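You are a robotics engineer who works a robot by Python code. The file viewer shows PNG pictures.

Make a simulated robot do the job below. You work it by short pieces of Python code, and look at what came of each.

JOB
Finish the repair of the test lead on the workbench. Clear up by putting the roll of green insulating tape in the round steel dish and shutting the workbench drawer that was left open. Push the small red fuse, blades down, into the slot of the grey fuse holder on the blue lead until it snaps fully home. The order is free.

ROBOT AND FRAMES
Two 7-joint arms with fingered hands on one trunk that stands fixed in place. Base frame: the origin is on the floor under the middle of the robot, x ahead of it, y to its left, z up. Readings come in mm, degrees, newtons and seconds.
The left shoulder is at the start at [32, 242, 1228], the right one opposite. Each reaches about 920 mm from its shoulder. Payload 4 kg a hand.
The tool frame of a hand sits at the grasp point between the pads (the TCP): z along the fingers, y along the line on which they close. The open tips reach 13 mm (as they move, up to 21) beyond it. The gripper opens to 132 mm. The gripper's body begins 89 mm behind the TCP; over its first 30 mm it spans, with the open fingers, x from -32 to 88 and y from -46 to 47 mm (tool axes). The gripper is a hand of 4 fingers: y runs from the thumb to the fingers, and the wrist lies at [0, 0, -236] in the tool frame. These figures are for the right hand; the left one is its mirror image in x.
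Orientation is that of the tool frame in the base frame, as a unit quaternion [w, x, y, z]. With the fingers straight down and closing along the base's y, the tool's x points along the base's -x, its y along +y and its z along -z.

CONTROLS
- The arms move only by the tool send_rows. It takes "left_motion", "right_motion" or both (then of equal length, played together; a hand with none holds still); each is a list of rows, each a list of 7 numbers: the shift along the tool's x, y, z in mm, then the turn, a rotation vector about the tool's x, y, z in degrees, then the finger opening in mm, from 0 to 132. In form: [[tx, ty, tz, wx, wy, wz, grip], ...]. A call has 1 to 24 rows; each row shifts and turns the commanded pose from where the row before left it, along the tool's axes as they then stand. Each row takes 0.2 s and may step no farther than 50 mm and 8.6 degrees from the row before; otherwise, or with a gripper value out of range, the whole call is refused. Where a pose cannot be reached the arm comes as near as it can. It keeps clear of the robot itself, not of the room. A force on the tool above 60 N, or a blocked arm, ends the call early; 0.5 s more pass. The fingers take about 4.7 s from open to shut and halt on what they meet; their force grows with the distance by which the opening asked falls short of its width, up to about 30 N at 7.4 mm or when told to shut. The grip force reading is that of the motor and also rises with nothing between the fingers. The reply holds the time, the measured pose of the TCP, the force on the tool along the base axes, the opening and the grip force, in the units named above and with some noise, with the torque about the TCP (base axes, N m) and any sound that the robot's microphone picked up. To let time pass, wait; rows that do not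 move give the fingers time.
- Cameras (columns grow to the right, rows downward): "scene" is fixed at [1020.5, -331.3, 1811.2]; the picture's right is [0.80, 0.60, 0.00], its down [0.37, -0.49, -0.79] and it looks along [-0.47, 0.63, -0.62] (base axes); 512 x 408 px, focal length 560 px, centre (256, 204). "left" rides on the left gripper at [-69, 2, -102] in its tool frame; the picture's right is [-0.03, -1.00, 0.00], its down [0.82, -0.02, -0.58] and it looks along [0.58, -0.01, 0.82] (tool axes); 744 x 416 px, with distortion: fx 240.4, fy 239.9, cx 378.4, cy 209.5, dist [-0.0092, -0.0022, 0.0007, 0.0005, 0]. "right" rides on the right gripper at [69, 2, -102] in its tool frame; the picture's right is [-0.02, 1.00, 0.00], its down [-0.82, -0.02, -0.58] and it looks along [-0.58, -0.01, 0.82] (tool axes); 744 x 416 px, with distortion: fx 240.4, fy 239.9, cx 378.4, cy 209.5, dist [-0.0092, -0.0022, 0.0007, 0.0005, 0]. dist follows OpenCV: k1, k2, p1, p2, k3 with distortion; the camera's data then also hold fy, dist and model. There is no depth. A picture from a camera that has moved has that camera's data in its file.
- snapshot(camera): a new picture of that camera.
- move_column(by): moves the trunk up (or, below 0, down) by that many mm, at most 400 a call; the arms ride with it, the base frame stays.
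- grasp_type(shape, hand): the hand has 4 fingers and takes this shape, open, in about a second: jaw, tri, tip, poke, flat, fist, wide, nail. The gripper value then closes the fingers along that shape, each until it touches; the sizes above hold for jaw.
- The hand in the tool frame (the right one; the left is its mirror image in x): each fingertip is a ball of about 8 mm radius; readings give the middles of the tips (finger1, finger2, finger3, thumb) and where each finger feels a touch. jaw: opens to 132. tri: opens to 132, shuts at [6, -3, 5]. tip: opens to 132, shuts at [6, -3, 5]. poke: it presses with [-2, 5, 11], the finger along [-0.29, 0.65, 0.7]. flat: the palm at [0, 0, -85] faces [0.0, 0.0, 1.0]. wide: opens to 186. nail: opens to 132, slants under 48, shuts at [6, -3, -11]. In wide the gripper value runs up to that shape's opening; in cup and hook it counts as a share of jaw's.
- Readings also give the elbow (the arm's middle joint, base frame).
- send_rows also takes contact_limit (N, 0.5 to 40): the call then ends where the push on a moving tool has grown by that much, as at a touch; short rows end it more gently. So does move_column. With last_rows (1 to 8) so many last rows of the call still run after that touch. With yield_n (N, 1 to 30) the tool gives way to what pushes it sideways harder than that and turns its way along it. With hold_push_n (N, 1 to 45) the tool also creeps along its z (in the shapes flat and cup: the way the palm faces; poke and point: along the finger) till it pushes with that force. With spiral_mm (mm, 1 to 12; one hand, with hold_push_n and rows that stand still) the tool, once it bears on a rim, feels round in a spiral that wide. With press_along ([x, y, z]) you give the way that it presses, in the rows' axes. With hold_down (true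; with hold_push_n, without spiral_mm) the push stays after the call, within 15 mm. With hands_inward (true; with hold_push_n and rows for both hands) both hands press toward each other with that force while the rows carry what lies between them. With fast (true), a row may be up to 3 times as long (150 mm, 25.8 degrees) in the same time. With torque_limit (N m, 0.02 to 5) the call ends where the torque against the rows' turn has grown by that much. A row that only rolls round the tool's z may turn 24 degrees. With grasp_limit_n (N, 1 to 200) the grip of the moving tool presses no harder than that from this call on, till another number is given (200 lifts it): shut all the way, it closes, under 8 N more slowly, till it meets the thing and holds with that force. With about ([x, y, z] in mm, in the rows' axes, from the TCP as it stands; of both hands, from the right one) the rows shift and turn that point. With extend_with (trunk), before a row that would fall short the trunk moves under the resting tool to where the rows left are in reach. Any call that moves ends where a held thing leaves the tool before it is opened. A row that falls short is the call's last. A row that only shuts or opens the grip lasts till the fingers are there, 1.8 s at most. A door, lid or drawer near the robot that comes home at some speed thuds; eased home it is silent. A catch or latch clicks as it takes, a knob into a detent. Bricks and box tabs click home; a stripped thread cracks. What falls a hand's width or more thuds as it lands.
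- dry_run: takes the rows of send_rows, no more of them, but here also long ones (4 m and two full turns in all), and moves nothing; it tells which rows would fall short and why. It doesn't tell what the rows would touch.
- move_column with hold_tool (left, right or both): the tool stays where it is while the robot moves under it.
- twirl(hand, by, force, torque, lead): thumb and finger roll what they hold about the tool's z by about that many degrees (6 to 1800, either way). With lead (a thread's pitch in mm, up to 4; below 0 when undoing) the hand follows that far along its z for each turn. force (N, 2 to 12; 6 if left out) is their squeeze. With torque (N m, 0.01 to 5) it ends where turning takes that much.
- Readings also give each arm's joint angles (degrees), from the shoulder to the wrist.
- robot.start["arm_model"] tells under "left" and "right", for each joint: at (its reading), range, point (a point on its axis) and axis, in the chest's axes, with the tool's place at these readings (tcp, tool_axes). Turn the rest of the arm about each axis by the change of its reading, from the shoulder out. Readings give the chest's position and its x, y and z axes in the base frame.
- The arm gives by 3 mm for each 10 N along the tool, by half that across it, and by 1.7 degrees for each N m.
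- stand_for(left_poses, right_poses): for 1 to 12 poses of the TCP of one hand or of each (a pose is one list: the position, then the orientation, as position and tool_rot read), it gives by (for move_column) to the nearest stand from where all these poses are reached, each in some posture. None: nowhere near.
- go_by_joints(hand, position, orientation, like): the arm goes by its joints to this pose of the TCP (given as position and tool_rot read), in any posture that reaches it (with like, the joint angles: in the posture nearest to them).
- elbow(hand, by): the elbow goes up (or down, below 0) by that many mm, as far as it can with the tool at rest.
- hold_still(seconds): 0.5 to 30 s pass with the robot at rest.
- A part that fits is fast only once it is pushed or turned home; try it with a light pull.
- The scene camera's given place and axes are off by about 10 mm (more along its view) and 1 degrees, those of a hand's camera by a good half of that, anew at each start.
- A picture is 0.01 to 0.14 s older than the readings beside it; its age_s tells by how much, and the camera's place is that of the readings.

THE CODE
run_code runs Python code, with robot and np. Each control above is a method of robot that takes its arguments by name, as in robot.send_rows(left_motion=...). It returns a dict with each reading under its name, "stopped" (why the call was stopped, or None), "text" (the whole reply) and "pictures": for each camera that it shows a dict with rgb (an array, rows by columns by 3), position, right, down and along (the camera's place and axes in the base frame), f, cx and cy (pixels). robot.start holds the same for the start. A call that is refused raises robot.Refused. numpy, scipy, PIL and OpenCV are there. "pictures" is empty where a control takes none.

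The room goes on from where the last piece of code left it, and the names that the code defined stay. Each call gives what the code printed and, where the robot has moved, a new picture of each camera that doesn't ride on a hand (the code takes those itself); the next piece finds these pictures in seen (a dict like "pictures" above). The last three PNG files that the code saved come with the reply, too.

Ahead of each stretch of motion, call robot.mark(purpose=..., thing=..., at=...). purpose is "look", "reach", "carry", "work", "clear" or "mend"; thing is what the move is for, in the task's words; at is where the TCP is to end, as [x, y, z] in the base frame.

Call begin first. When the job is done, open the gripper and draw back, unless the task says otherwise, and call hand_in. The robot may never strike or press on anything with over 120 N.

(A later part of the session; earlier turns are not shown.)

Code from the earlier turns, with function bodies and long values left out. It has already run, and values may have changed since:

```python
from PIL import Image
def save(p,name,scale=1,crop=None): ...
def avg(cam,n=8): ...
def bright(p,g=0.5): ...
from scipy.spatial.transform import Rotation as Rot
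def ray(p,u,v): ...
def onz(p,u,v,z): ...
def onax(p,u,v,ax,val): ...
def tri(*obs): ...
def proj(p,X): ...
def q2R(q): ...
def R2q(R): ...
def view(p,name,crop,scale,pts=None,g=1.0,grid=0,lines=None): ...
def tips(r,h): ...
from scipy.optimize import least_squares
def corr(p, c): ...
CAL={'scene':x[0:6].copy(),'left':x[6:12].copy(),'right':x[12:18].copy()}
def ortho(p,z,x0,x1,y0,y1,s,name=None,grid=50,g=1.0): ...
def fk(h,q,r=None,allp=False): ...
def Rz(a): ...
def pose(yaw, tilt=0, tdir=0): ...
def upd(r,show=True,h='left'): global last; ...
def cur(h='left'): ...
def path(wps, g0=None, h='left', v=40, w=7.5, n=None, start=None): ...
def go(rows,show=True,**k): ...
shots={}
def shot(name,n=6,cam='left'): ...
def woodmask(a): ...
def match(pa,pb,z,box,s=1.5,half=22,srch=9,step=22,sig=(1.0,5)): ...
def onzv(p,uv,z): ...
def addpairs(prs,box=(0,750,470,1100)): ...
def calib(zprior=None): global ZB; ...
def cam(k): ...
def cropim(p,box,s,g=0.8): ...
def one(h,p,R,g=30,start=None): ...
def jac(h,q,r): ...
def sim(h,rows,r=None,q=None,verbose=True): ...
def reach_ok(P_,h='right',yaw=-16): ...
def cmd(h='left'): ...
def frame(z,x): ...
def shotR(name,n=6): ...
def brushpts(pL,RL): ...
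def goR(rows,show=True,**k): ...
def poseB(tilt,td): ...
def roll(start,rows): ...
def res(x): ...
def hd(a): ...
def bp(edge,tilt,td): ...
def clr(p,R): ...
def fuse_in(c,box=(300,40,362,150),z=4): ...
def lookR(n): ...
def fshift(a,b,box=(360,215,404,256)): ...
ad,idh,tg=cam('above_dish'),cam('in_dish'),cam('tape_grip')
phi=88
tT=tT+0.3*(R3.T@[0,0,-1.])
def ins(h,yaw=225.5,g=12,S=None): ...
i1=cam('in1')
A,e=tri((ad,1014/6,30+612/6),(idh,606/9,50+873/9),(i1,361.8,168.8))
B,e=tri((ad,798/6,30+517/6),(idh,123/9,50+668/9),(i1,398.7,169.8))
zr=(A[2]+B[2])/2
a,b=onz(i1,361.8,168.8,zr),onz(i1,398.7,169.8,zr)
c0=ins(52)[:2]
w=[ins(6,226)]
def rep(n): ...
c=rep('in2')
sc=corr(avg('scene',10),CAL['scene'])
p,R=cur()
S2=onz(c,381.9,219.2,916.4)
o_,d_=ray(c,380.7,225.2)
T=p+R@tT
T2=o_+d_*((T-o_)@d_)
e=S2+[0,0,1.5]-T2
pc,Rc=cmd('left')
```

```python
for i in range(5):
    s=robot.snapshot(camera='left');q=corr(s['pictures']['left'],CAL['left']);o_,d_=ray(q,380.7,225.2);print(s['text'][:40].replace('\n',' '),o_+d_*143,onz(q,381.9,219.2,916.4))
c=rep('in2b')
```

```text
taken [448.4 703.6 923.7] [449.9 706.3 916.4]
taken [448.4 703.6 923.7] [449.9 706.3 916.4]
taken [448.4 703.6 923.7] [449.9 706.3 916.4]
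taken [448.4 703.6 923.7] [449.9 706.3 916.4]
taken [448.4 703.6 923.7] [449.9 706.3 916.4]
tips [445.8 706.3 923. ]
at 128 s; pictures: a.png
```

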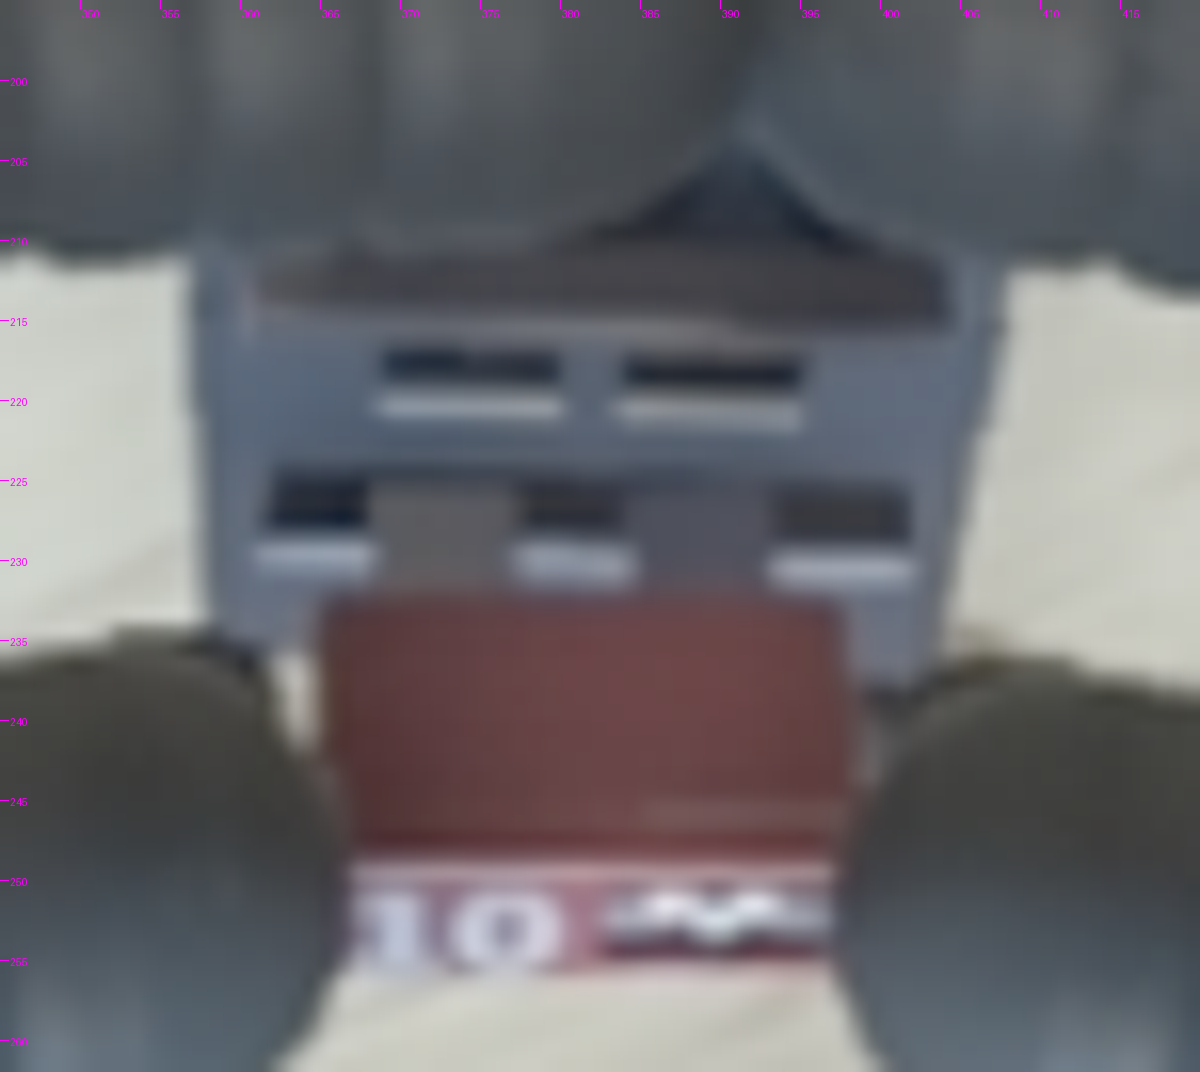

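```python
def mv(dv,n,g=0,**k):
    R=cur()[1];return go([[*(R.T@np.array(dv,float)/n),0,0,0,g]]*n+[[0,0,0,0,0,0,g]]*k.pop('wait',0),**k)
def rep(n):
    c=shot(n,10);view(c,'a.png',(345,195,420,262),16,g=0.55,grid=5);o_,d_=ray(c,380.7,225.2);print('tips',o_+d_*143.6);return c
mv([0.7,1.8,-5.2],4,wait=1)
c=rep('in3')
```

```text
stopped: None
t: 129.5
left_position: [432.5, 693.5, 924.2]
left_tool_rot: [-0.042, 0.916, 0.389, 0.093]
left_wrist_force: [-0.4, 0.1, 0.2]
left_torque: [-0.01, 0.01, 0.03]
left_grip_width: 5.1
left_finger_force: 3.4
left_shape: nail
left_fingertips: [[-17.7, 4.8, -11.2], [17.4, 15.3, -12.0], [17.3, -14.8, -11.2], [-17.4, -8.2, -10.4]]
left_touch: [-, [22.2, 10.1, -4.1], [22.1, -8.6, -4.1], -]
left_joint angles: [119.9, 89.3, -113.7, 83.9, -97.6, 82.2, 130.9]
left_elbow: [78.7, 593.8, 1148.9]
left joints allow a turn about the tool's z of: [300.0, -40.0]
trunk travel left (down, up): [-376.0, 379.0]
chest position: [24.1, 0.5, 1149.6]
chest axes: [[0.9959, 0.0, -0.091], [0.0, 1.0, 0.0], [0.091, 0.0, 0.9959]]
tips [448.6 706.4 915.4]
at 130 s; pictures: scene, a.png
```

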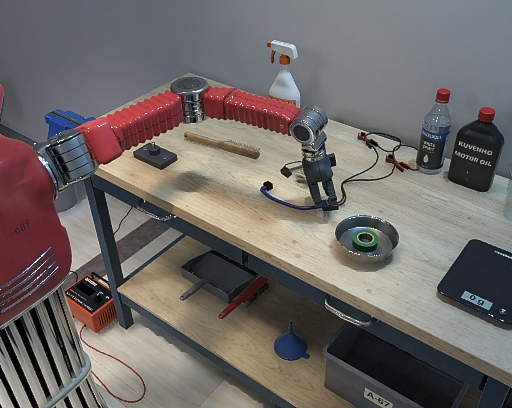

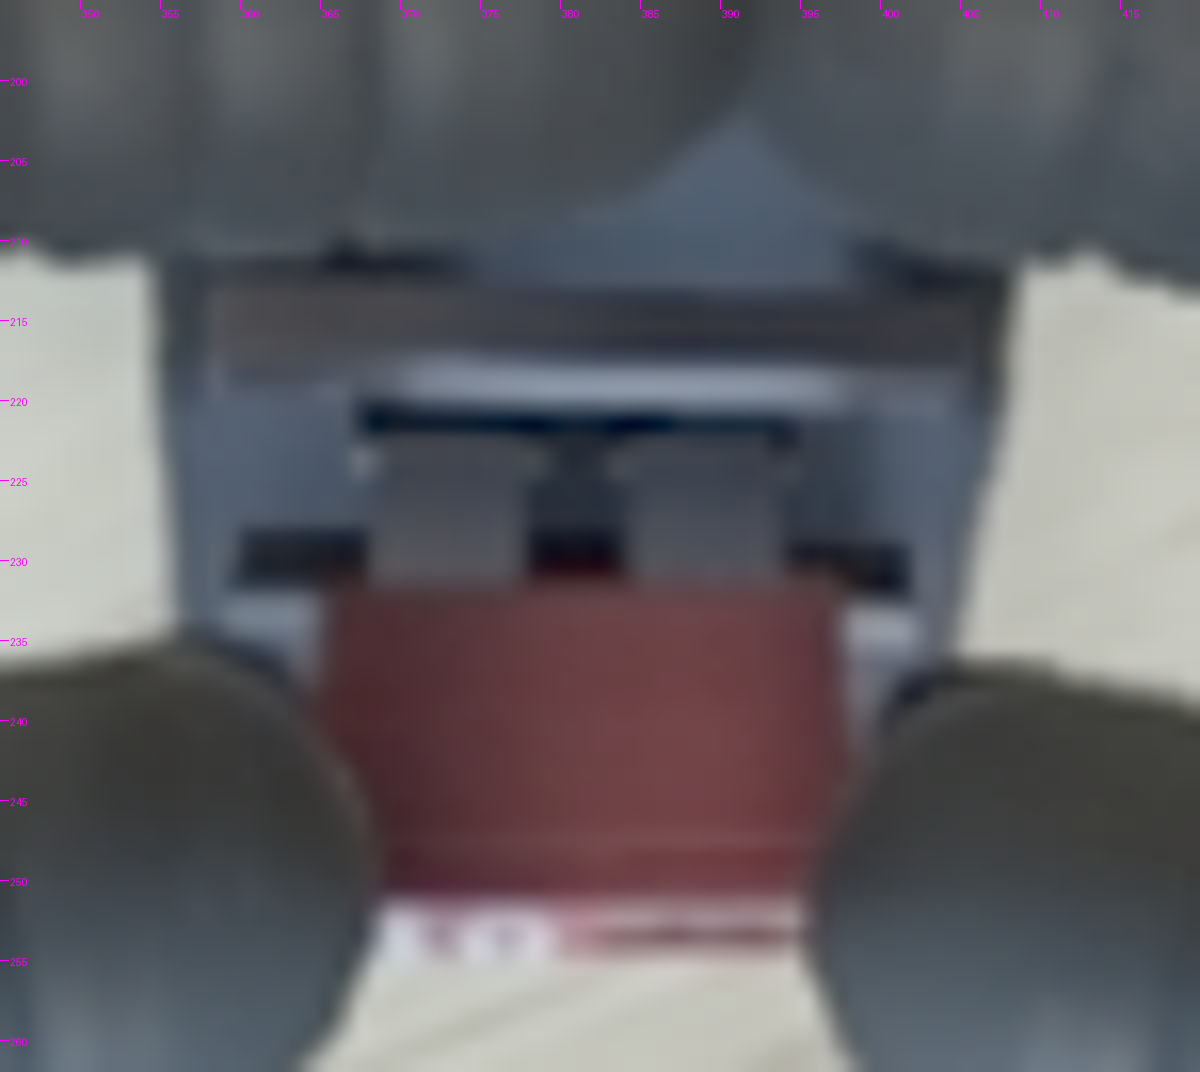

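```python
c=shot('in3',30)
def enh(p,box,s):
    a=np.asarray(p['rgb'])[box[1]:box[3],box[0]:box[2]];a=np.clip(a/np.percentile(a,97),0,1)**0.7*255
    return Image.fromarray(a.astype('uint8')).resize((a.shape[1]*s,a.shape[0]*s),Image.BICUBIC)
box=(358,208,406,260);W=Image.new('RGB',(48*16*2,52*16));W.paste(enh(shots['in2b'],box,16),(0,0));W.paste(enh(c,box,16),(48*16,0));W.save('a.png')
for k in ('in2b','in3'):
    a=np.asarray(shots[k]['rgb']);print(k)
    for v in range(216,258): print(v,a[v,370:376].mean(0).round().astype(int).tolist(),a[v,380:382].mean(0).round().astype(int).tolist(),a[v,386:392].mean(0).round().astype(int).tolist())
print('far rib',onz(c,380.6,233.6,920.5),'near rib',onz(c,381.7,219.2,920.5),'slot',onz(c,381.2,222.6,916.4))
sc=corr(avg('scene',16),CAL['scene']);view(sc,'b.png',(305,180,355,220),20,g=0.6)
```

```text
in2b
216 [32, 36, 44] [46, 51, 60] [46, 46, 51]
217 [11, 14, 22] [37, 43, 55] [23, 24, 28]
218 [16, 20, 28] [35, 42, 55] [8, 9, 14]
219 [49, 56, 66] [37, 45, 58] [33, 35, 39]
220 [84, 94, 107] [44, 53, 66] [76, 81, 87]
221 [42, 52, 66] [41, 49, 63] [60, 67, 78]
222 [30, 39, 53] [36, 44, 58] [36, 44, 57]
223 [32, 39, 51] [37, 43, 55] [34, 41, 54]
224 [20, 24, 33] [26, 30, 40] [27, 32, 43]
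225 [27, 30, 36] [15, 17, 23] [25, 28, 38]
226 [38, 39, 43] [14, 15, 19] [29, 31, 40]
227 [39, 39, 43] [12, 13, 18] [31, 32, 41]
228 [39, 39, 43] [29, 34, 42] [31, 32, 41]
229 [40, 39, 43] [74, 82, 96] [31, 32, 40]
230 [43, 40, 44] [81, 88, 105] [34, 32, 40]
231 [44, 37, 40] [57, 56, 71] [40, 32, 38]
232 [40, 26, 28] [42, 30, 38] [44, 28, 32]
233 [40, 21, 23] [46, 24, 28] [49, 25, 28]
234 [42, 20, 22] [50, 23, 26] [52, 25, 26]
235 [43, 20, 22] [51, 23, 25] [53, 24, 25]
236 [44, 21, 22] [53, 24, 26] [54, 25, 26]
237 [43, 21, 22] [53, 24, 26] [54, 25, 26]
238 [43, 20, 21] [52, 24, 26] [54, 24, 26]
239 [43, 20, 21] [52, 24, 25] [53, 24, 25]
240 [42, 19, 21] [51, 24, 25] [52, 24, 25]
241 [41, 19, 20] [50, 24, 25] [51, 24, 25]
242 [40, 19, 20] [50, 24, 25] [50, 24, 25]
243 [39, 18, 19] [50, 24, 25] [48, 23, 24]
244 [39, 18, 19] [50, 24, 25] [49, 24, 25]
245 [40, 19, 20] [52, 25, 26] [59, 34, 35]
246 [39, 18, 19] [52, 25, 26] [58, 32, 33]
247 [35, 14, 16] [47, 20, 21] [51, 22, 24]
248 [56, 34, 39] [71, 39, 43] [69, 36, 40]
249 [112, 88, 98] [135, 96, 105] [119, 86, 93]
250 [96, 76, 92] [113, 70, 84] [109, 90, 102]
251 [119, 107, 128] [109, 69, 87] [167, 166, 180]
252 [124, 120, 144] [116, 79, 99] [154, 160, 173]
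253 [126, 125, 149] [118, 80, 99] [71, 68, 79]
254 [129, 129, 150] [112, 74, 89] [46, 29, 38]
255 [125, 124, 136] [118, 87, 93] [122, 102, 107]
256 [154, 153, 153] [171, 155, 150] [173, 160, 158]
257 [172, 172, 162] [173, 169, 156] [169, 165, 155]
in3
216 [24, 27, 35] [16, 19, 26] [12, 14, 20]
217 [45, 51, 64] [28, 35, 48] [25, 31, 42]
218 [66, 76, 93] [72, 83, 102] [72, 82, 100]
219 [61, 71, 88] [84, 97, 117] [85, 97, 117]
220 [18, 24, 36] [28, 38, 52] [37, 47, 62]
221 [2, 5, 12] [2, 7, 15] [4, 10, 20]
222 [19, 21, 27] [7, 10, 15] [15, 18, 26]
223 [23, 25, 31] [8, 11, 16] [20, 23, 30]
224 [21, 24, 31] [10, 13, 18] [19, 23, 30]
225 [23, 26, 32] [10, 13, 19] [20, 24, 32]
226 [25, 28, 34] [9, 13, 19] [23, 27, 35]
227 [28, 30, 36] [9, 12, 18] [26, 29, 37]
228 [31, 33, 39] [3, 5, 9] [28, 31, 39]
229 [34, 34, 40] [3, 2, 5] [31, 32, 39]
230 [37, 34, 39] [8, 1, 4] [36, 32, 38]
231 [33, 25, 28] [27, 13, 15] [41, 28, 32]
232 [31, 17, 19] [44, 22, 24] [47, 24, 27]
233 [34, 16, 18] [50, 22, 25] [53, 24, 26]
234 [35, 15, 17] [51, 22, 24] [54, 22, 25]
235 [35, 15, 17] [51, 21, 24] [55, 22, 25]
236 [35, 15, 17] [52, 22, 24] [55, 22, 25]
237 [35, 14, 17] [51, 21, 23] [55, 22, 24]
238 [36, 14, 17] [52, 21, 23] [57, 23, 25]
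239 [36, 15, 17] [53, 21, 24] [59, 24, 26]
240 [36, 14, 17] [54, 22, 24] [60, 24, 26]
241 [36, 14, 16] [54, 22, 24] [60, 24, 26]
242 [35, 14, 16] [54, 22, 24] [60, 23, 26]
243 [35, 14, 16] [54, 22, 24] [59, 23, 26]
244 [34, 13, 16] [54, 22, 24] [59, 23, 25]
245 [33, 12, 15] [54, 21, 23] [59, 22, 25]
246 [33, 12, 15] [55, 22, 24] [61, 24, 26]
247 [35, 15, 17] [59, 25, 28] [66, 29, 31]
248 [32, 13, 15] [55, 23, 25] [57, 20, 23]
249 [32, 11, 15] [52, 20, 23] [58, 21, 24]
250 [35, 14, 21] [57, 22, 27] [63, 28, 32]
251 [75, 52, 65] [92, 52, 62] [91, 60, 67]
252 [128, 109, 127] [131, 88, 102] [108, 81, 90]
253 [145, 133, 151] [130, 91, 103] [74, 50, 56]
254 [157, 154, 164] [138, 112, 116] [119, 99, 98]
255 [164, 166, 164] [167, 156, 151] [167, 158, 150]
256 [165, 169, 159] [159, 158, 147] [165, 163, 151]
257 [166, 170, 157] [162, 165, 152] [162, 163, 149]
far rib [449.6 707.5 920.5] near rib [440.5 698.2 920.5] slot [445.9 703.9 916.4]
at 130 s; pictures: a.png, b.png
```

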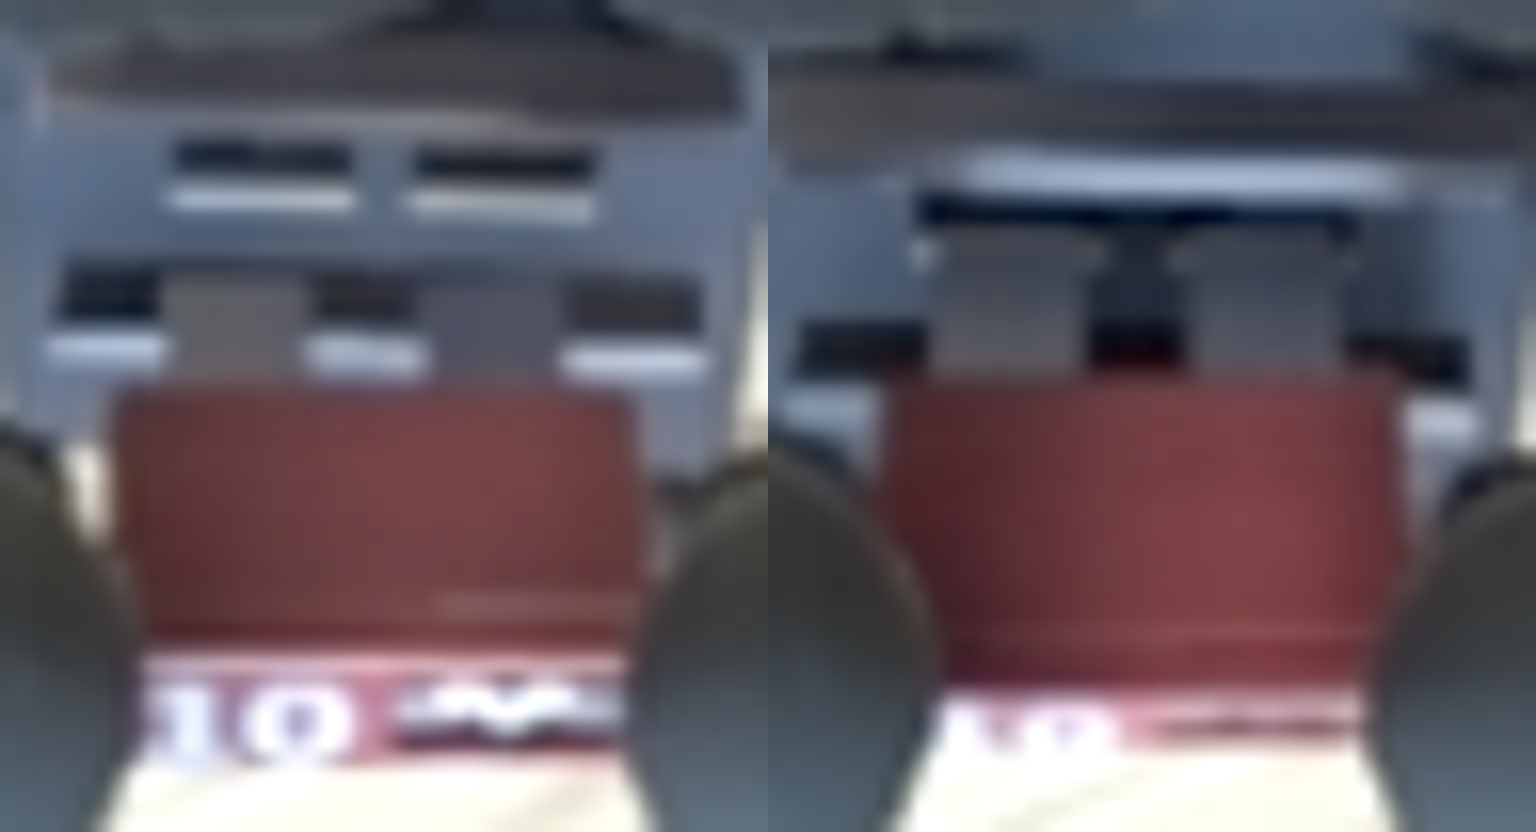

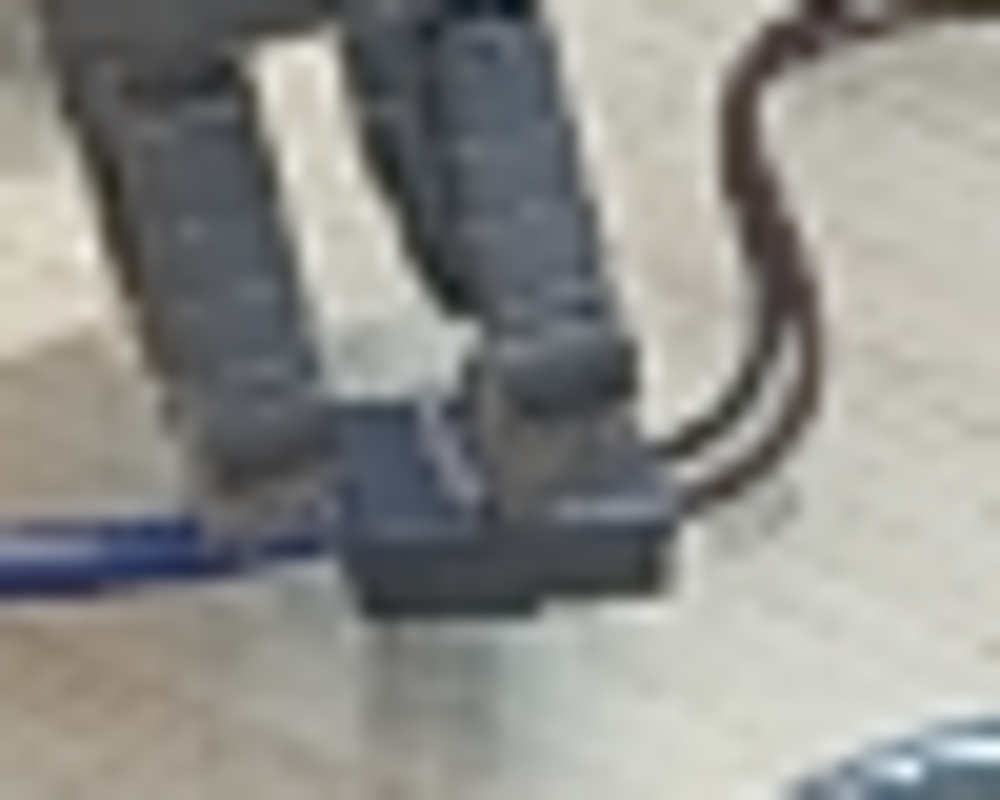

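```python
def mount(p):
    t,R=p['tcp'];return R.T@(np.array(p['position'])-t),R.T@np.stack([p['right'],p['down'],p['along']],1)
ks=[k for k in shots if not k.startswith('R')]
M0=mount(shots['start'])
for k in ks[-16:]:
    m=mount(shots[k]);print(k,m[0],np.degrees(Rot.from_matrix(m[1]@M0[1].T).as_rotvec()).round(2).tolist())
mp=np.median([mount(shots[k])[0] for k in ks],0);mR=Rot.from_matrix([mount(shots[k])[1] for k in ks]).mean().as_matrix()
def camT(k,tool=False):
    p=dict(shots[k]);t,R=(np.zeros(3),np.eye(3)) if tool else p['tcp'];p['position']=t+R@mp;p['right'],p['down'],p['along']=(R@mR).T;return corr(p,CAL['left'])
for k,a,b,s in (('in2',(381.4,230.1),(382.5,215.7),(381.9,219.2)),('in3',(380.6,233.6),(381.7,219.2),(381.2,222.6))):
    q=camT(k);print(k,onz(q,*a,920.5),onz(q,*b,920.5),onz(q,*s,916.4))
print('in1',onz(camT('in1'),380.25,169.3,920.5))
for k,rows_ in (('in1',(228,229,234,235)),('in2b',(227,229,234,235)),('in3',(223,225,229,233,234,235))):
    a=np.asarray(shots[k]['rgb'])
    for v in rows_: print(k,v,a[v,362:400,0].round().astype(int).tolist())
```

```text
floor1 [ -69.3    0.8 -100.8] [-0.07, -0.07, -0.05]
floor2 [ -68.9    1.5 -102.3] [-0.02, -0.01, -0.1]
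floor3 [ -68.1    1.1 -100.7] [-0.2, -0.02, 0.08]
floor4 [ -67.5    0.5 -101.9] [-0.03, -0.05, 0.03]
floor5 [ -68.3    2.3 -102.8] [-0.03, -0.1, 0.01]
up1 [ -68.8    2.7 -101.3] [0.09, -0.1, -0.13]
lay1 [ -69.4    1.4 -101.2] [-0.03, -0.05, -0.02]
lay2 [ -69.3    1.2 -101.3] [-0.03, -0.09, 0.14]
re1 [ -67.5    0.2 -102.5] [-0.1, -0.05, 0.16]
re2 [ -67.8    0.5 -100.2] [-0.13, -0.03, 0.08]
re3 [ -68.1    0.3 -102.3] [-0.32, -0.12, 0.07]
re4 [ -68.5    1.5 -101.8] [-0.21, -0.17, 0.02]
in1 [ -67.6    2.3 -101.9] [0.13, 0.0, -0.01]
in2 [ -67.9    3.7 -102. ] [-0.47, 0.07, 0.03]
in2b [ -67.9    3.7 -102. ] [-0.47, 0.07, 0.03]
in3 [ -69.9    3.  -100.9] [-0.15, -0.08, 0.08]
in2 [450.7 711.5 920.5] [441.2 701.7 920.5] [446.7 707.4 916.4]
in3 [450.3 710.9 920.5] [441.1 701.4 920.5] [446.5 707.1 916.4]
in1 [442.1 700.8 920.5]
in1 228 [164, 162, 162, 164, 168, 167, 108, 78, 77, 78, 80, 82, 82, 81, 94, 134, 157, 152, 148, 146, 146, 140, 103, 75, 74, 76, 76, 77, 77, 75, 83, 126, 148, 147, 149, 155, 160, 158]
in1 229 [163, 163, 165, 168, 170, 167, 108, 78, 78, 79, 80, 82, 83, 82, 90, 127, 155, 150, 143, 142, 144, 137, 105, 76, 75, 76, 77, 78, 78, 76, 82, 126, 155, 158, 161, 159, 156, 153]
in1 234 [162, 160, 104, 51, 43, 46, 47, 49, 50, 52, 53, 54, 54, 56, 56, 57, 58, 59, 59, 60, 60, 60, 59, 60, 60, 59, 59, 60, 59, 58, 58, 56, 53, 51, 45, 77, 148, 164]
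in1 235 [162, 167, 105, 50, 43, 46, 46, 48, 50, 51, 52, 54, 54, 56, 57, 58, 58, 59, 60, 60, 60, 60, 60, 59, 60, 59, 60, 60, 59, 58, 58, 56, 54, 52, 46, 74, 143, 165]
in2b 227 [9, 7, 6, 5, 4, 10, 33, 39, 39, 38, 39, 39, 38, 38, 35, 23, 12, 12, 12, 12, 12, 16, 26, 29, 30, 30, 30, 31, 31, 31, 30, 22, 17, 17, 17, 17, 17, 18]
in2b 229 [86, 92, 94, 95, 95, 94, 61, 40, 39, 40, 40, 40, 40, 38, 44, 64, 81, 82, 77, 70, 70, 66, 50, 31, 30, 31, 32, 32, 32, 31, 32, 46, 55, 55, 55, 55, 56, 56]
in2b 234 [52, 56, 48, 33, 33, 35, 35, 37, 39, 41, 42, 43, 44, 45, 46, 46, 48, 49, 49, 50, 51, 52, 52, 52, 52, 52, 52, 52, 52, 51, 51, 49, 47, 46, 42, 43, 56, 55]
in2b 235 [62, 71, 51, 33, 34, 35, 36, 38, 40, 41, 42, 43, 45, 46, 46, 48, 49, 50, 50, 51, 52, 52, 53, 53, 53, 53, 53, 53, 53, 52, 51, 50, 48, 47, 43, 44, 57, 56]
in3 223 [32, 31, 30, 29, 33, 49, 37, 24, 23, 23, 23, 23, 22, 23, 23, 23, 23, 14, 8, 8, 11, 20, 21, 21, 21, 21, 20, 20, 19, 19, 19, 14, 16, 17, 17, 18, 19, 23]
in3 225 [30, 29, 28, 28, 27, 28, 23, 22, 23, 23, 23, 23, 22, 23, 22, 18, 11, 9, 10, 10, 10, 13, 17, 20, 21, 21, 21, 20, 20, 20, 20, 19, 16, 15, 15, 15, 17, 22]
in3 229 [7, 7, 6, 5, 4, 7, 27, 34, 35, 34, 34, 34, 33, 34, 33, 23, 4, 2, 3, 3, 2, 5, 21, 32, 33, 32, 31, 31, 30, 30, 31, 23, 9, 5, 5, 5, 7, 7]
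in3 233 [64, 65, 52, 31, 25, 28, 28, 30, 31, 31, 33, 34, 36, 38, 40, 43, 46, 48, 49, 50, 51, 52, 53, 53, 54, 54, 54, 53, 52, 51, 49, 46, 44, 41, 37, 46, 76, 80]
in3 234 [53, 56, 46, 29, 26, 29, 30, 30, 31, 33, 34, 35, 37, 40, 42, 44, 47, 49, 50, 52, 53, 53, 53, 54, 55, 55, 55, 54, 53, 52, 50, 47, 43, 41, 36, 50, 88, 96]
in3 235 [33, 46, 43, 29, 28, 30, 31, 31, 32, 33, 34, 36, 38, 40, 42, 44, 47, 49, 50, 52, 53, 54, 54, 55, 55, 56, 56, 54, 54, 53, 51, 47, 44, 41, 36, 44, 71, 70]
at 130 s; pictures: none, as the robot has not moved
```

```python
Ht,e=tri((camT('lay2'),381.2,252.4),(camT('re1'),380.5,252),(camT('re2'),382.3,244.9));print(Ht,e)
Hb,e=tri((camT('lay2'),382,236.6),(camT('re1'),380.7,235.3),(camT('re2'),382.2,227.5));print(Hb,e)
Bt,e=tri((camT('lay2'),382.6,222.5),(camT('re1'),380.6,228.2),(camT('re2'),382.2,221));print(Bt,e)
ct=camT('in3',True)
def fpts(x,th=5.8):
    a=np.radians(x[2]);d=np.array([-np.sin(a),0,np.cos(a)]);n=np.array([np.cos(a),0,np.sin(a)]);h=np.array([x[0],0,x[1]])
    return np.array([h-n*th/2,h+n*th/2,h-n*(th/2-.1)+d*11.7,h-n*.4+d*19.0,h+d*19.0])
def fitf(vs,wfoot,name):
    def res(x):
        Q=fpts(x);uv=proj(ct,Q);w_=proj(ct,np.array([Q[2]+[0,-9.35,0],Q[2]+[0,9.35,0]]))
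        return np.concatenate([(uv[:4,1]-vs)/0.3,[(w_[0,0]-w_[1,0]-wfoot)/0.3]])
    so=least_squares(res,[24,-7,12]);p,R=shots[name]['tcp'];Q=fpts(so.x)
    print(name,so.x,so.fun,np.sqrt(np.diag(np.linalg.inv(so.jac.T@so.jac))),'tip',p+R@Q[4],'head',p+R@(Q[0]+Q[1])/2);return so.x
fitf([249.4,255.8,232.1,224.8],33.0,'re3');fitf([249,255.9,232.2,225.2],33.0,'in2');x3=fitf([251.5,254.7,231.5,222.2],33.0,'in3')
```

```text
[460.8 535.5 906.6] [0.6, 0.5, 0.8]
[461.2 547.  906.6] [0.5, 0.3, 0.6]
[461.5 554.2 903.8] [0.4, 0.4, 0.6]
re3 [23.1 -7.3 11.4] [ 0.5 -1.   0.2  0.3  0.5] [0.9 0.9 1.2] tip [461.7 556.9 903.3] head [460.9 537.9 903.6]
in2 [22.7 -7.6  9.4] [ 0.7 -1.3  0.2  0.4  0.7] [0.9 0.9 1.1] tip [445.1 705.8 923.4] head [444.7 705.2 942.4]
in3 [25.9 -5.  25.2] [-0.5  0.4  0.6 -0.5 -0.1] [0.9 0.9 1.6] tip [446.3 707.8 915.9] head [449.4 711.  934.4]
at 130 s; pictures: none, as the robot has not moved
```

```python
p,R=cur();tipT=fpts(x3)[4];T0=p+R@tipT
def rows_about(steps,pt,g=0):
    p,R=cur();rows=[]
    for dv,rot in steps:
        R2=R@Rot.from_euler('y',rot,degrees=True).as_matrix();p2=p+R@pt+np.array(dv)-R2@pt
        rows.append([*(R.T@(p2-p)),0,rot,0,g]);p,R=p2,R2
    return rows,p,R
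bk=-hd(46);dz=np.array([0,0,-1.])
rows,p2,R2_=rows_about([(1.2*dz+.4*bk,0),(1.2*dz+.7*bk,1),(.8*dz+.8*bk,1.5),(.5*dz+.8*bk,1.5)],tipT)
print(np.degrees(np.arccos(-R2_[2,2])),p2)
robot.mark(purpose='work',thing='small red fuse, into the slot of the grey fuse holder',at=p2.tolist())
go(rows,contact_limit=2)
c=rep('in4')
```

```text
15.70837751597838 [430.3 691.2 919.1]
stopped: None
t: 130.8
left_position: [431.3, 690.2, 919.6]
left_tool_rot: [-0.055, 0.912, 0.387, 0.126]
left_wrist_force: [-0.8, 0.4, 1.1]
left_torque: [0.02, -0.02, -0.01]
left_grip_width: 5.0
left_finger_force: 3.2
left_shape: nail
left_fingertips: [[-17.7, 4.8, -11.2], [17.4, 15.3, -12.0], [17.3, -14.8, -11.2], [-17.4, -8.2, -10.4]]
left_touch: [-, [21.4, 10.1, -4.4], [23.3, -8.5, -3.8], -]
left_joint angles: [119.6, 92.5, -113.3, 89.6, -102.1, 79.6, 134.3]
left_elbow: [57.5, 597.0, 1143.8]
left joints allow a turn about the tool's z of: [300.0, -30.0]
trunk travel left (down, up): [-376.0, 379.0]
chest position: [24.2, 0.5, 1149.6]
chest axes: [[0.9958, 0.0, -0.0911], [0.0, 1.0, 0.0], [0.0911, 0.0, 0.9958]]
tips [446.4 705.  913.4]
at 131 s; pictures: scene, a.png
```

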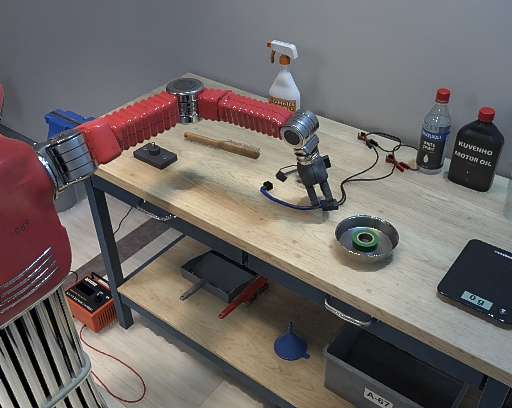

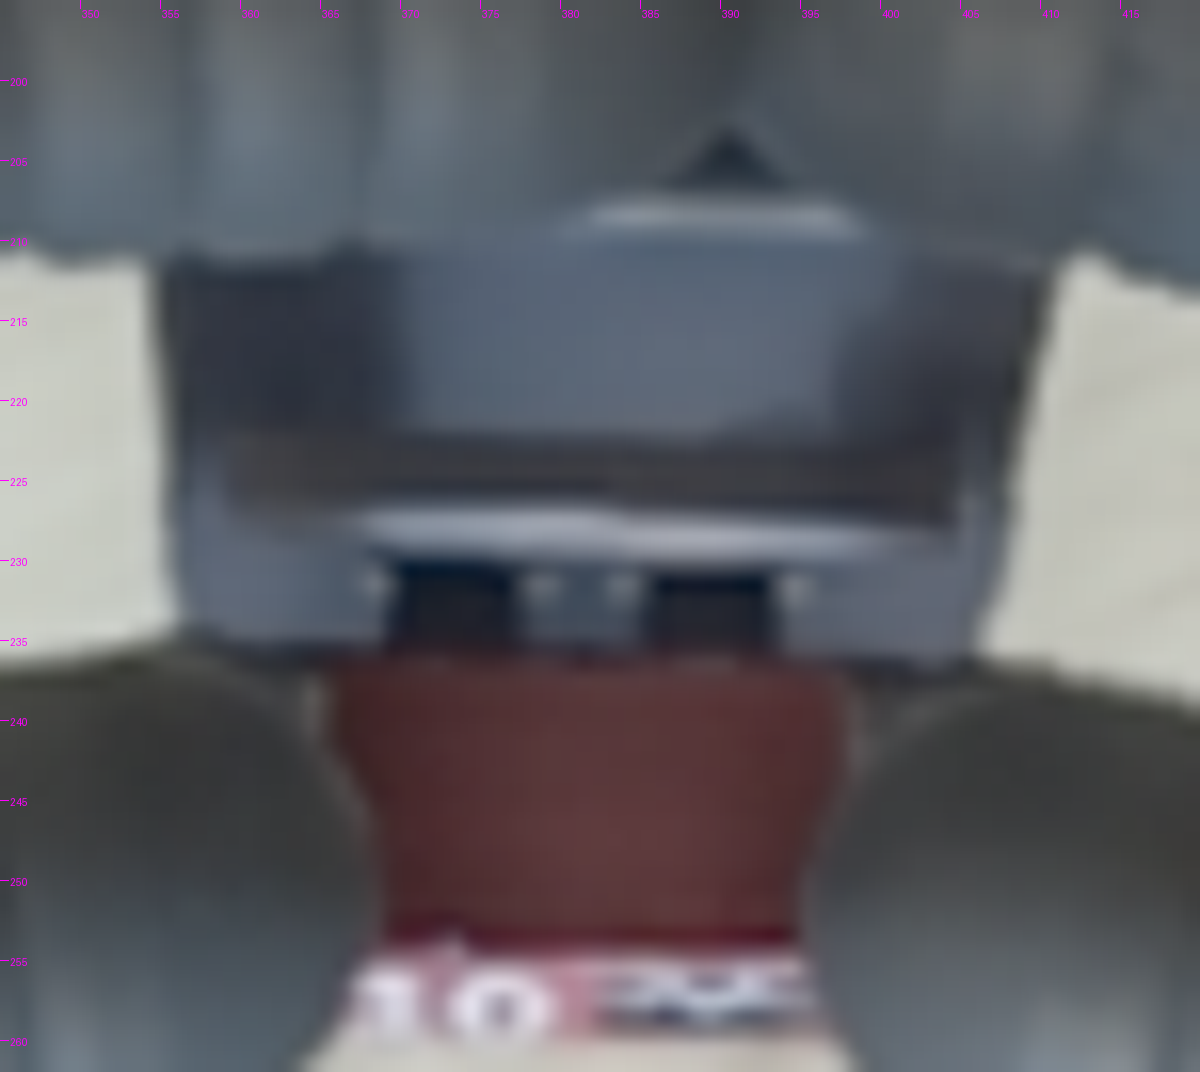

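```python
c=shot('in4',30);a=np.asarray(c['rgb'])
for v in range(220,263): print(v,a[v,371:376].mean(0).round().astype(int).tolist(),a[v,380:383].mean(0).round().astype(int).tolist(),a[v,387:392].mean(0).round().astype(int).tolist(),a[v,400:403].mean(0).round().astype(int).tolist())
q=camT('in4');print('near rib',onz(q,382,228.2,920.5),'far lip of slot',onz(q,381.5,231.4,916.4),onz(camT('in2'),381.9,220.7,916.4))
# fuse on the slot's plane
def onplane(q,u,v,off):
    o,d=ray(q,u,v);n=hd(46);t=(np.array([446.3,706.9,0])@n+off-o@n)/(d@n);return o+t*d
print('foot front',onplane(q,381,236.2,-2.9),'head front',onplane(q,381,254.7,-2.9),'head back',onplane(q,381,259.8,2.9))
def fit2(vs,name):
    p,R=shots[name]['tcp']
    def res(x):
        Q=fpts(x);uv=proj(ct,Q);T=p+R@Q[4]
        return np.concatenate([(uv[:3,1]-vs)/0.3,[((T-[446.3,706.9,0])@hd(46))/0.5]])
    so=least_squares(res,[24,-7,12]);Q=fpts(so.x);print(so.x,so.fun,'tip',p+R@Q[4],'head',p+R@(Q[0]+Q[1])/2);return so.x
x4=fit2([254.7,259.8,236.2],'in4')
```

```text
220 [32, 41, 54] [41, 50, 63] [43, 50, 64] [15, 17, 23]
221 [31, 37, 47] [39, 46, 57] [39, 45, 56] [14, 15, 21]
222 [17, 20, 27] [23, 27, 34] [26, 29, 37] [12, 13, 18]
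223 [16, 17, 22] [17, 19, 23] [18, 20, 25] [13, 14, 18]
224 [18, 18, 22] [19, 19, 23] [20, 20, 23] [15, 15, 18]
225 [14, 16, 21] [15, 16, 21] [20, 20, 24] [16, 16, 19]
226 [32, 38, 48] [38, 41, 50] [20, 22, 27] [15, 15, 19]
227 [84, 94, 109] [97, 103, 117] [59, 62, 73] [19, 21, 27]
228 [75, 85, 102] [95, 102, 117] [113, 119, 132] [43, 47, 56]
229 [32, 39, 53] [59, 66, 80] [82, 87, 99] [42, 47, 58]
230 [2, 7, 14] [24, 31, 43] [24, 28, 37] [43, 48, 61]
231 [3, 5, 10] [22, 30, 41] [2, 4, 10] [42, 49, 61]
232 [5, 6, 10] [22, 29, 41] [6, 8, 12] [43, 50, 63]
233 [6, 7, 11] [22, 28, 39] [7, 8, 13] [42, 48, 61]
234 [7, 6, 10] [24, 28, 37] [8, 8, 12] [43, 48, 60]
235 [11, 7, 10] [15, 14, 20] [14, 10, 13] [40, 44, 54]
236 [22, 11, 13] [21, 11, 15] [29, 18, 21] [19, 21, 26]
237 [28, 13, 14] [34, 17, 19] [35, 17, 19] [14, 14, 17]
238 [29, 12, 13] [37, 17, 18] [36, 16, 17] [21, 21, 22]
239 [29, 11, 13] [36, 15, 16] [36, 15, 16] [27, 27, 28]
240 [29, 12, 13] [37, 16, 17] [36, 15, 16] [25, 26, 26]
241 [30, 12, 14] [38, 17, 18] [36, 15, 16] [23, 24, 24]
242 [30, 12, 13] [38, 17, 18] [36, 15, 16] [20, 21, 22]
243 [30, 12, 13] [39, 17, 18] [36, 15, 16] [19, 20, 20]
244 [30, 12, 13] [39, 17, 18] [36, 15, 16] [19, 20, 20]
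245 [30, 12, 13] [40, 17, 19] [36, 15, 16] [19, 20, 20]
246 [31, 12, 13] [42, 18, 19] [37, 16, 17] [19, 20, 21]
247 [31, 12, 13] [42, 18, 19] [37, 16, 17] [21, 21, 22]
248 [30, 11, 13] [42, 18, 19] [37, 15, 17] [22, 23, 24]
249 [29, 11, 12] [40, 17, 19] [36, 14, 16] [24, 25, 26]
250 [28, 10, 12] [39, 17, 18] [36, 14, 15] [26, 28, 30]
251 [28, 11, 13] [39, 17, 18] [38, 15, 17] [29, 32, 34]
252 [25, 8, 11] [38, 15, 17] [38, 14, 16] [32, 35, 38]
253 [32, 12, 19] [37, 11, 16] [34, 8, 12] [34, 38, 42]
254 [68, 40, 53] [68, 33, 44] [57, 28, 37] [37, 42, 46]
255 [113, 82, 98] [134, 91, 108] [111, 89, 105] [39, 44, 49]
256 [150, 125, 144] [128, 82, 101] [113, 108, 129] [41, 46, 52]
257 [156, 139, 159] [128, 85, 102] [126, 134, 156] [42, 48, 55]
258 [151, 139, 156] [113, 73, 87] [60, 65, 80] [43, 50, 57]
259 [148, 139, 148] [121, 87, 93] [75, 70, 75] [45, 52, 60]
260 [162, 156, 155] [159, 138, 135] [145, 136, 132] [46, 54, 63]
261 [169, 167, 157] [170, 162, 151] [158, 151, 141] [47, 55, 64]
262 [166, 165, 151] [168, 166, 151] [151, 147, 134] [47, 56, 64]
near rib [442.1 700.9 920.5] far lip of slot [448.5 707.7 916.4] [447.6 708.5 916.4]
foot front [445.4 703.8 923. ] head front [445.4 703.8 934.6] head back [449.2 708.1 934.6]
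[25.6 -8.4 15.5] [-0. -0.  0. -0.] tip [446.9 706.3 915.7] head [446.8 706.2 934.7]
at 131 s; pictures: none, as the robot has not moved
```

```python
p,R=cur();tipT=fpts(x4)[4]
def rows_gen(steps,pt,g=0):
    p,R=cur();rows=[]
    for dv,rv in steps:
        R2=Rot.from_rotvec(np.radians(rv)).as_matrix()@R;p2=p+R@pt+np.array(dv)-R2@pt
        rows.append([*(R.T@(p2-p)),*np.degrees(Rot.from_matrix(R.T@R2).as_rotvec()),g]);p,R=p2,R2
    return rows
rows=rows_gen([(.4*dz,[0,0,2.5]),(.4*dz-.5*bk,[0,0,-2.5]),(.4*dz,[0,0,-2.5]),(.4*dz+.5*bk,[0,0,2.5])],tipT)+[[0]*7]*3
go(rows)
c=rep('in5')
```

```text
stopped: None
t: 132.7
left_position: [433.3, 690.8, 918.6]
left_tool_rot: [-0.056, 0.912, 0.387, 0.126]
left_wrist_force: [-0.4, 0.8, 0.6]
left_mean force: [-0.36, 0.04, 0.62]
left_torque: [0.0, -0.01, 0.03]
left_grip_width: 5.0
left_finger_force: 2.9
left_shape: nail
left_fingertips: [[-17.7, 4.8, -11.2], [17.4, 15.3, -12.0], [17.3, -14.8, -11.2], [-17.4, -8.2, -10.4]]
left_touch: [-, [22.2, 10.0, -4.3], [23.6, -9.1, -4.0], -]
left_joint angles: [118.8, 92.1, -113.0, 89.2, -102.0, 79.2, 134.3]
left_elbow: [64.7, 596.2, 1144.3]
left joints allow a turn about the tool's z of: [300.0, -30.0]
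trunk travel left (down, up): [-376.0, 379.0]
chest position: [24.1, 0.5, 1149.6]
chest axes: [[0.9959, 0.0, -0.0909], [0.0, 1.0, 0.0], [0.0909, 0.0, 0.9959]]
tips [448.1 705.6 912.1]
at 133 s; pictures: scene, a.png
```

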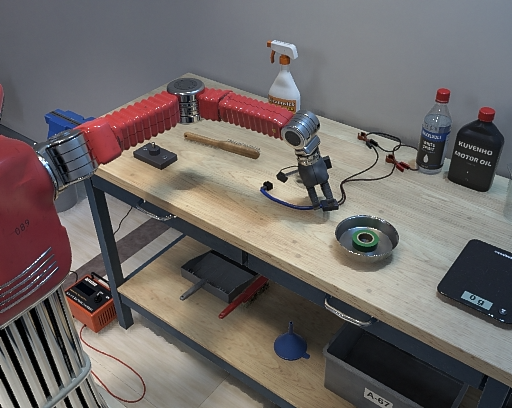

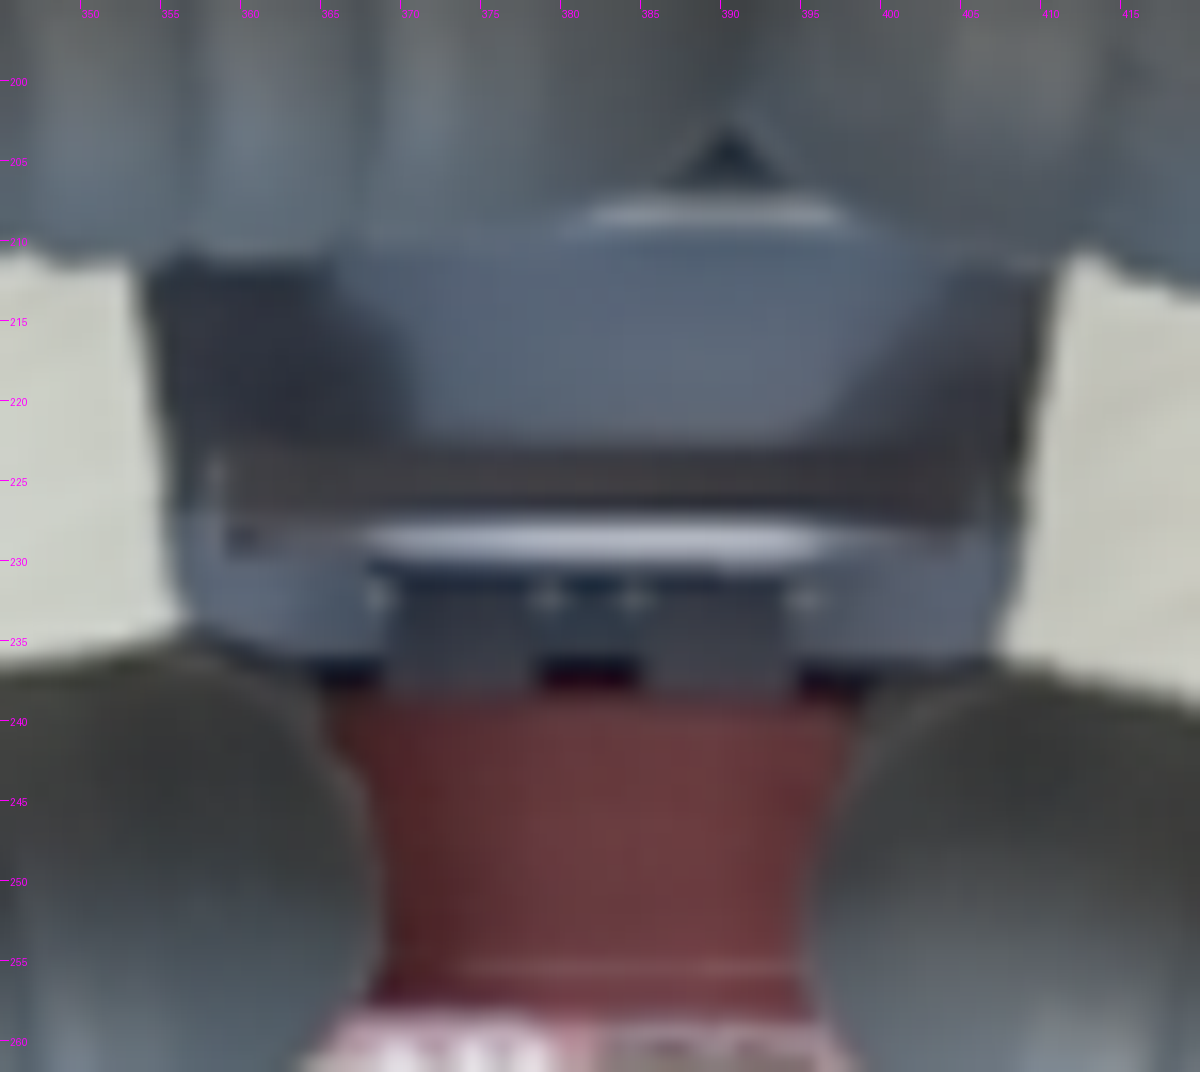

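```python
a=np.asarray(shots['in5']['rgb']);print([(v,int(a[v,380:383,1].mean())) for v in range(256,267)])
x5=fit2([258.6,262.5,238.6],'in5')
cL=cmd('left');cen=fpts(x5)[:2].mean(0)+5.8*(fpts(x5)[4]-fpts(x5)[:2].mean(0))/19
al=float(np.clip(90-x5[2],66,78));Rk=pose(phi,al,phi);pk=np.array([462,540,900.8+2.9+6])-Rk@cen;print(al,cen)
rows=path([(cL[0]+[0,0,14],cL[1],0),([445,630,965],pose(160,22,70),0),(pk+[0,14,16],pose(phi+6,52,phi),0),(pk,Rk,0)],g0=0,start=cL,w=7.6)
d=robot.dry_run(left_motion=rows[:24])['text'];print(len(rows),d,[round((p+R@fpts(x5)[4])[2]) for p,R in roll(cL,rows)])
```

```text
[(256, 21), (257, 20), (258, 36), (259, 71), (260, 84), (261, 94), (262, 149), (263, 169), (264, 167), (265, 164), (266, 158)]
[ 26.3 -10.1  21.8] [ 0.  0. -0.  0.] tip [447.6 705.6 916.6] head [449.  707.  935.5]
68.21680141562022 [24.2  0.  -4.7]
22 every row is in reach
left fingertips at the last pose, as now bent (base frame): [[459.0, 550.0, 951.0], [447.0, 537.0, 918.0], [477.0, 535.0, 918.0], [472.0, 549.0, 951.0]] [930, 936, 944, 949, 954, 956, 958, 959, 959, 957, 955, 952, 949, 946, 942, 938, 935, 930, 926, 919, 913, 910]
at 133 s; pictures: scene
```

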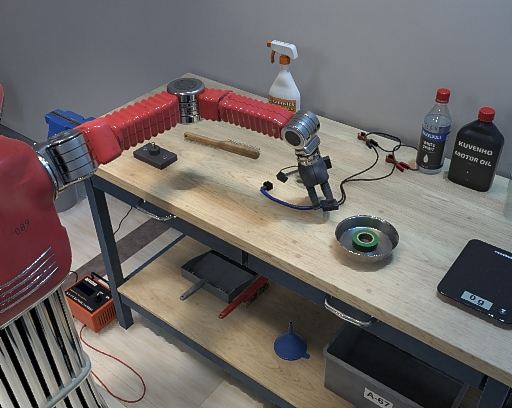

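```python
robot.mark(purpose='mend',thing='small red fuse, for a firmer grip',at=(pk-[0,0,6]).tolist())
r=go(rows)
c=shot('rg1',8);view(c,'a.png',(320,200,440,290),11,g=0.6,grid=10);view(c,'b.png',(0,0,744,416),2,g=0.7)
```

```text
stopped: None
t: 137.6
left_position: [462.9, 551.9, 930.3]
left_tool_rot: [0.404, -0.574, 0.597, 0.389]
left_wrist_force: [-0.4, -0.1, 0.2]
left_torque: [-0.02, -0.03, 0.02]
left_grip_width: 5.1
left_finger_force: 2.9
left_shape: nail
left_fingertips: [[-17.7, 4.8, -11.2], [17.4, 15.3, -12.0], [17.3, -14.8, -11.2], [-17.4, -8.2, -10.4]]
left_touch: [-, [22.1, 10.6, -3.6], [23.4, -9.4, -3.5], -]
left_joint angles: [110.3, 57.9, -131.8, 110.2, -135.4, 114.4, 50.2]
left_elbow: [246.6, 529.1, 1185.7]
left joints allow a turn about the tool's z of: [220.0, -120.0]
trunk travel left (down, up): [-376.0, 379.0]
chest position: [24.3, 0.5, 1149.7]
chest axes: [[0.9958, 0.0, -0.091], [0.0, 1.0, 0.0], [0.091, 0.0, 0.9958]]
at 138 s; pictures: scene, a.png, b.png
```

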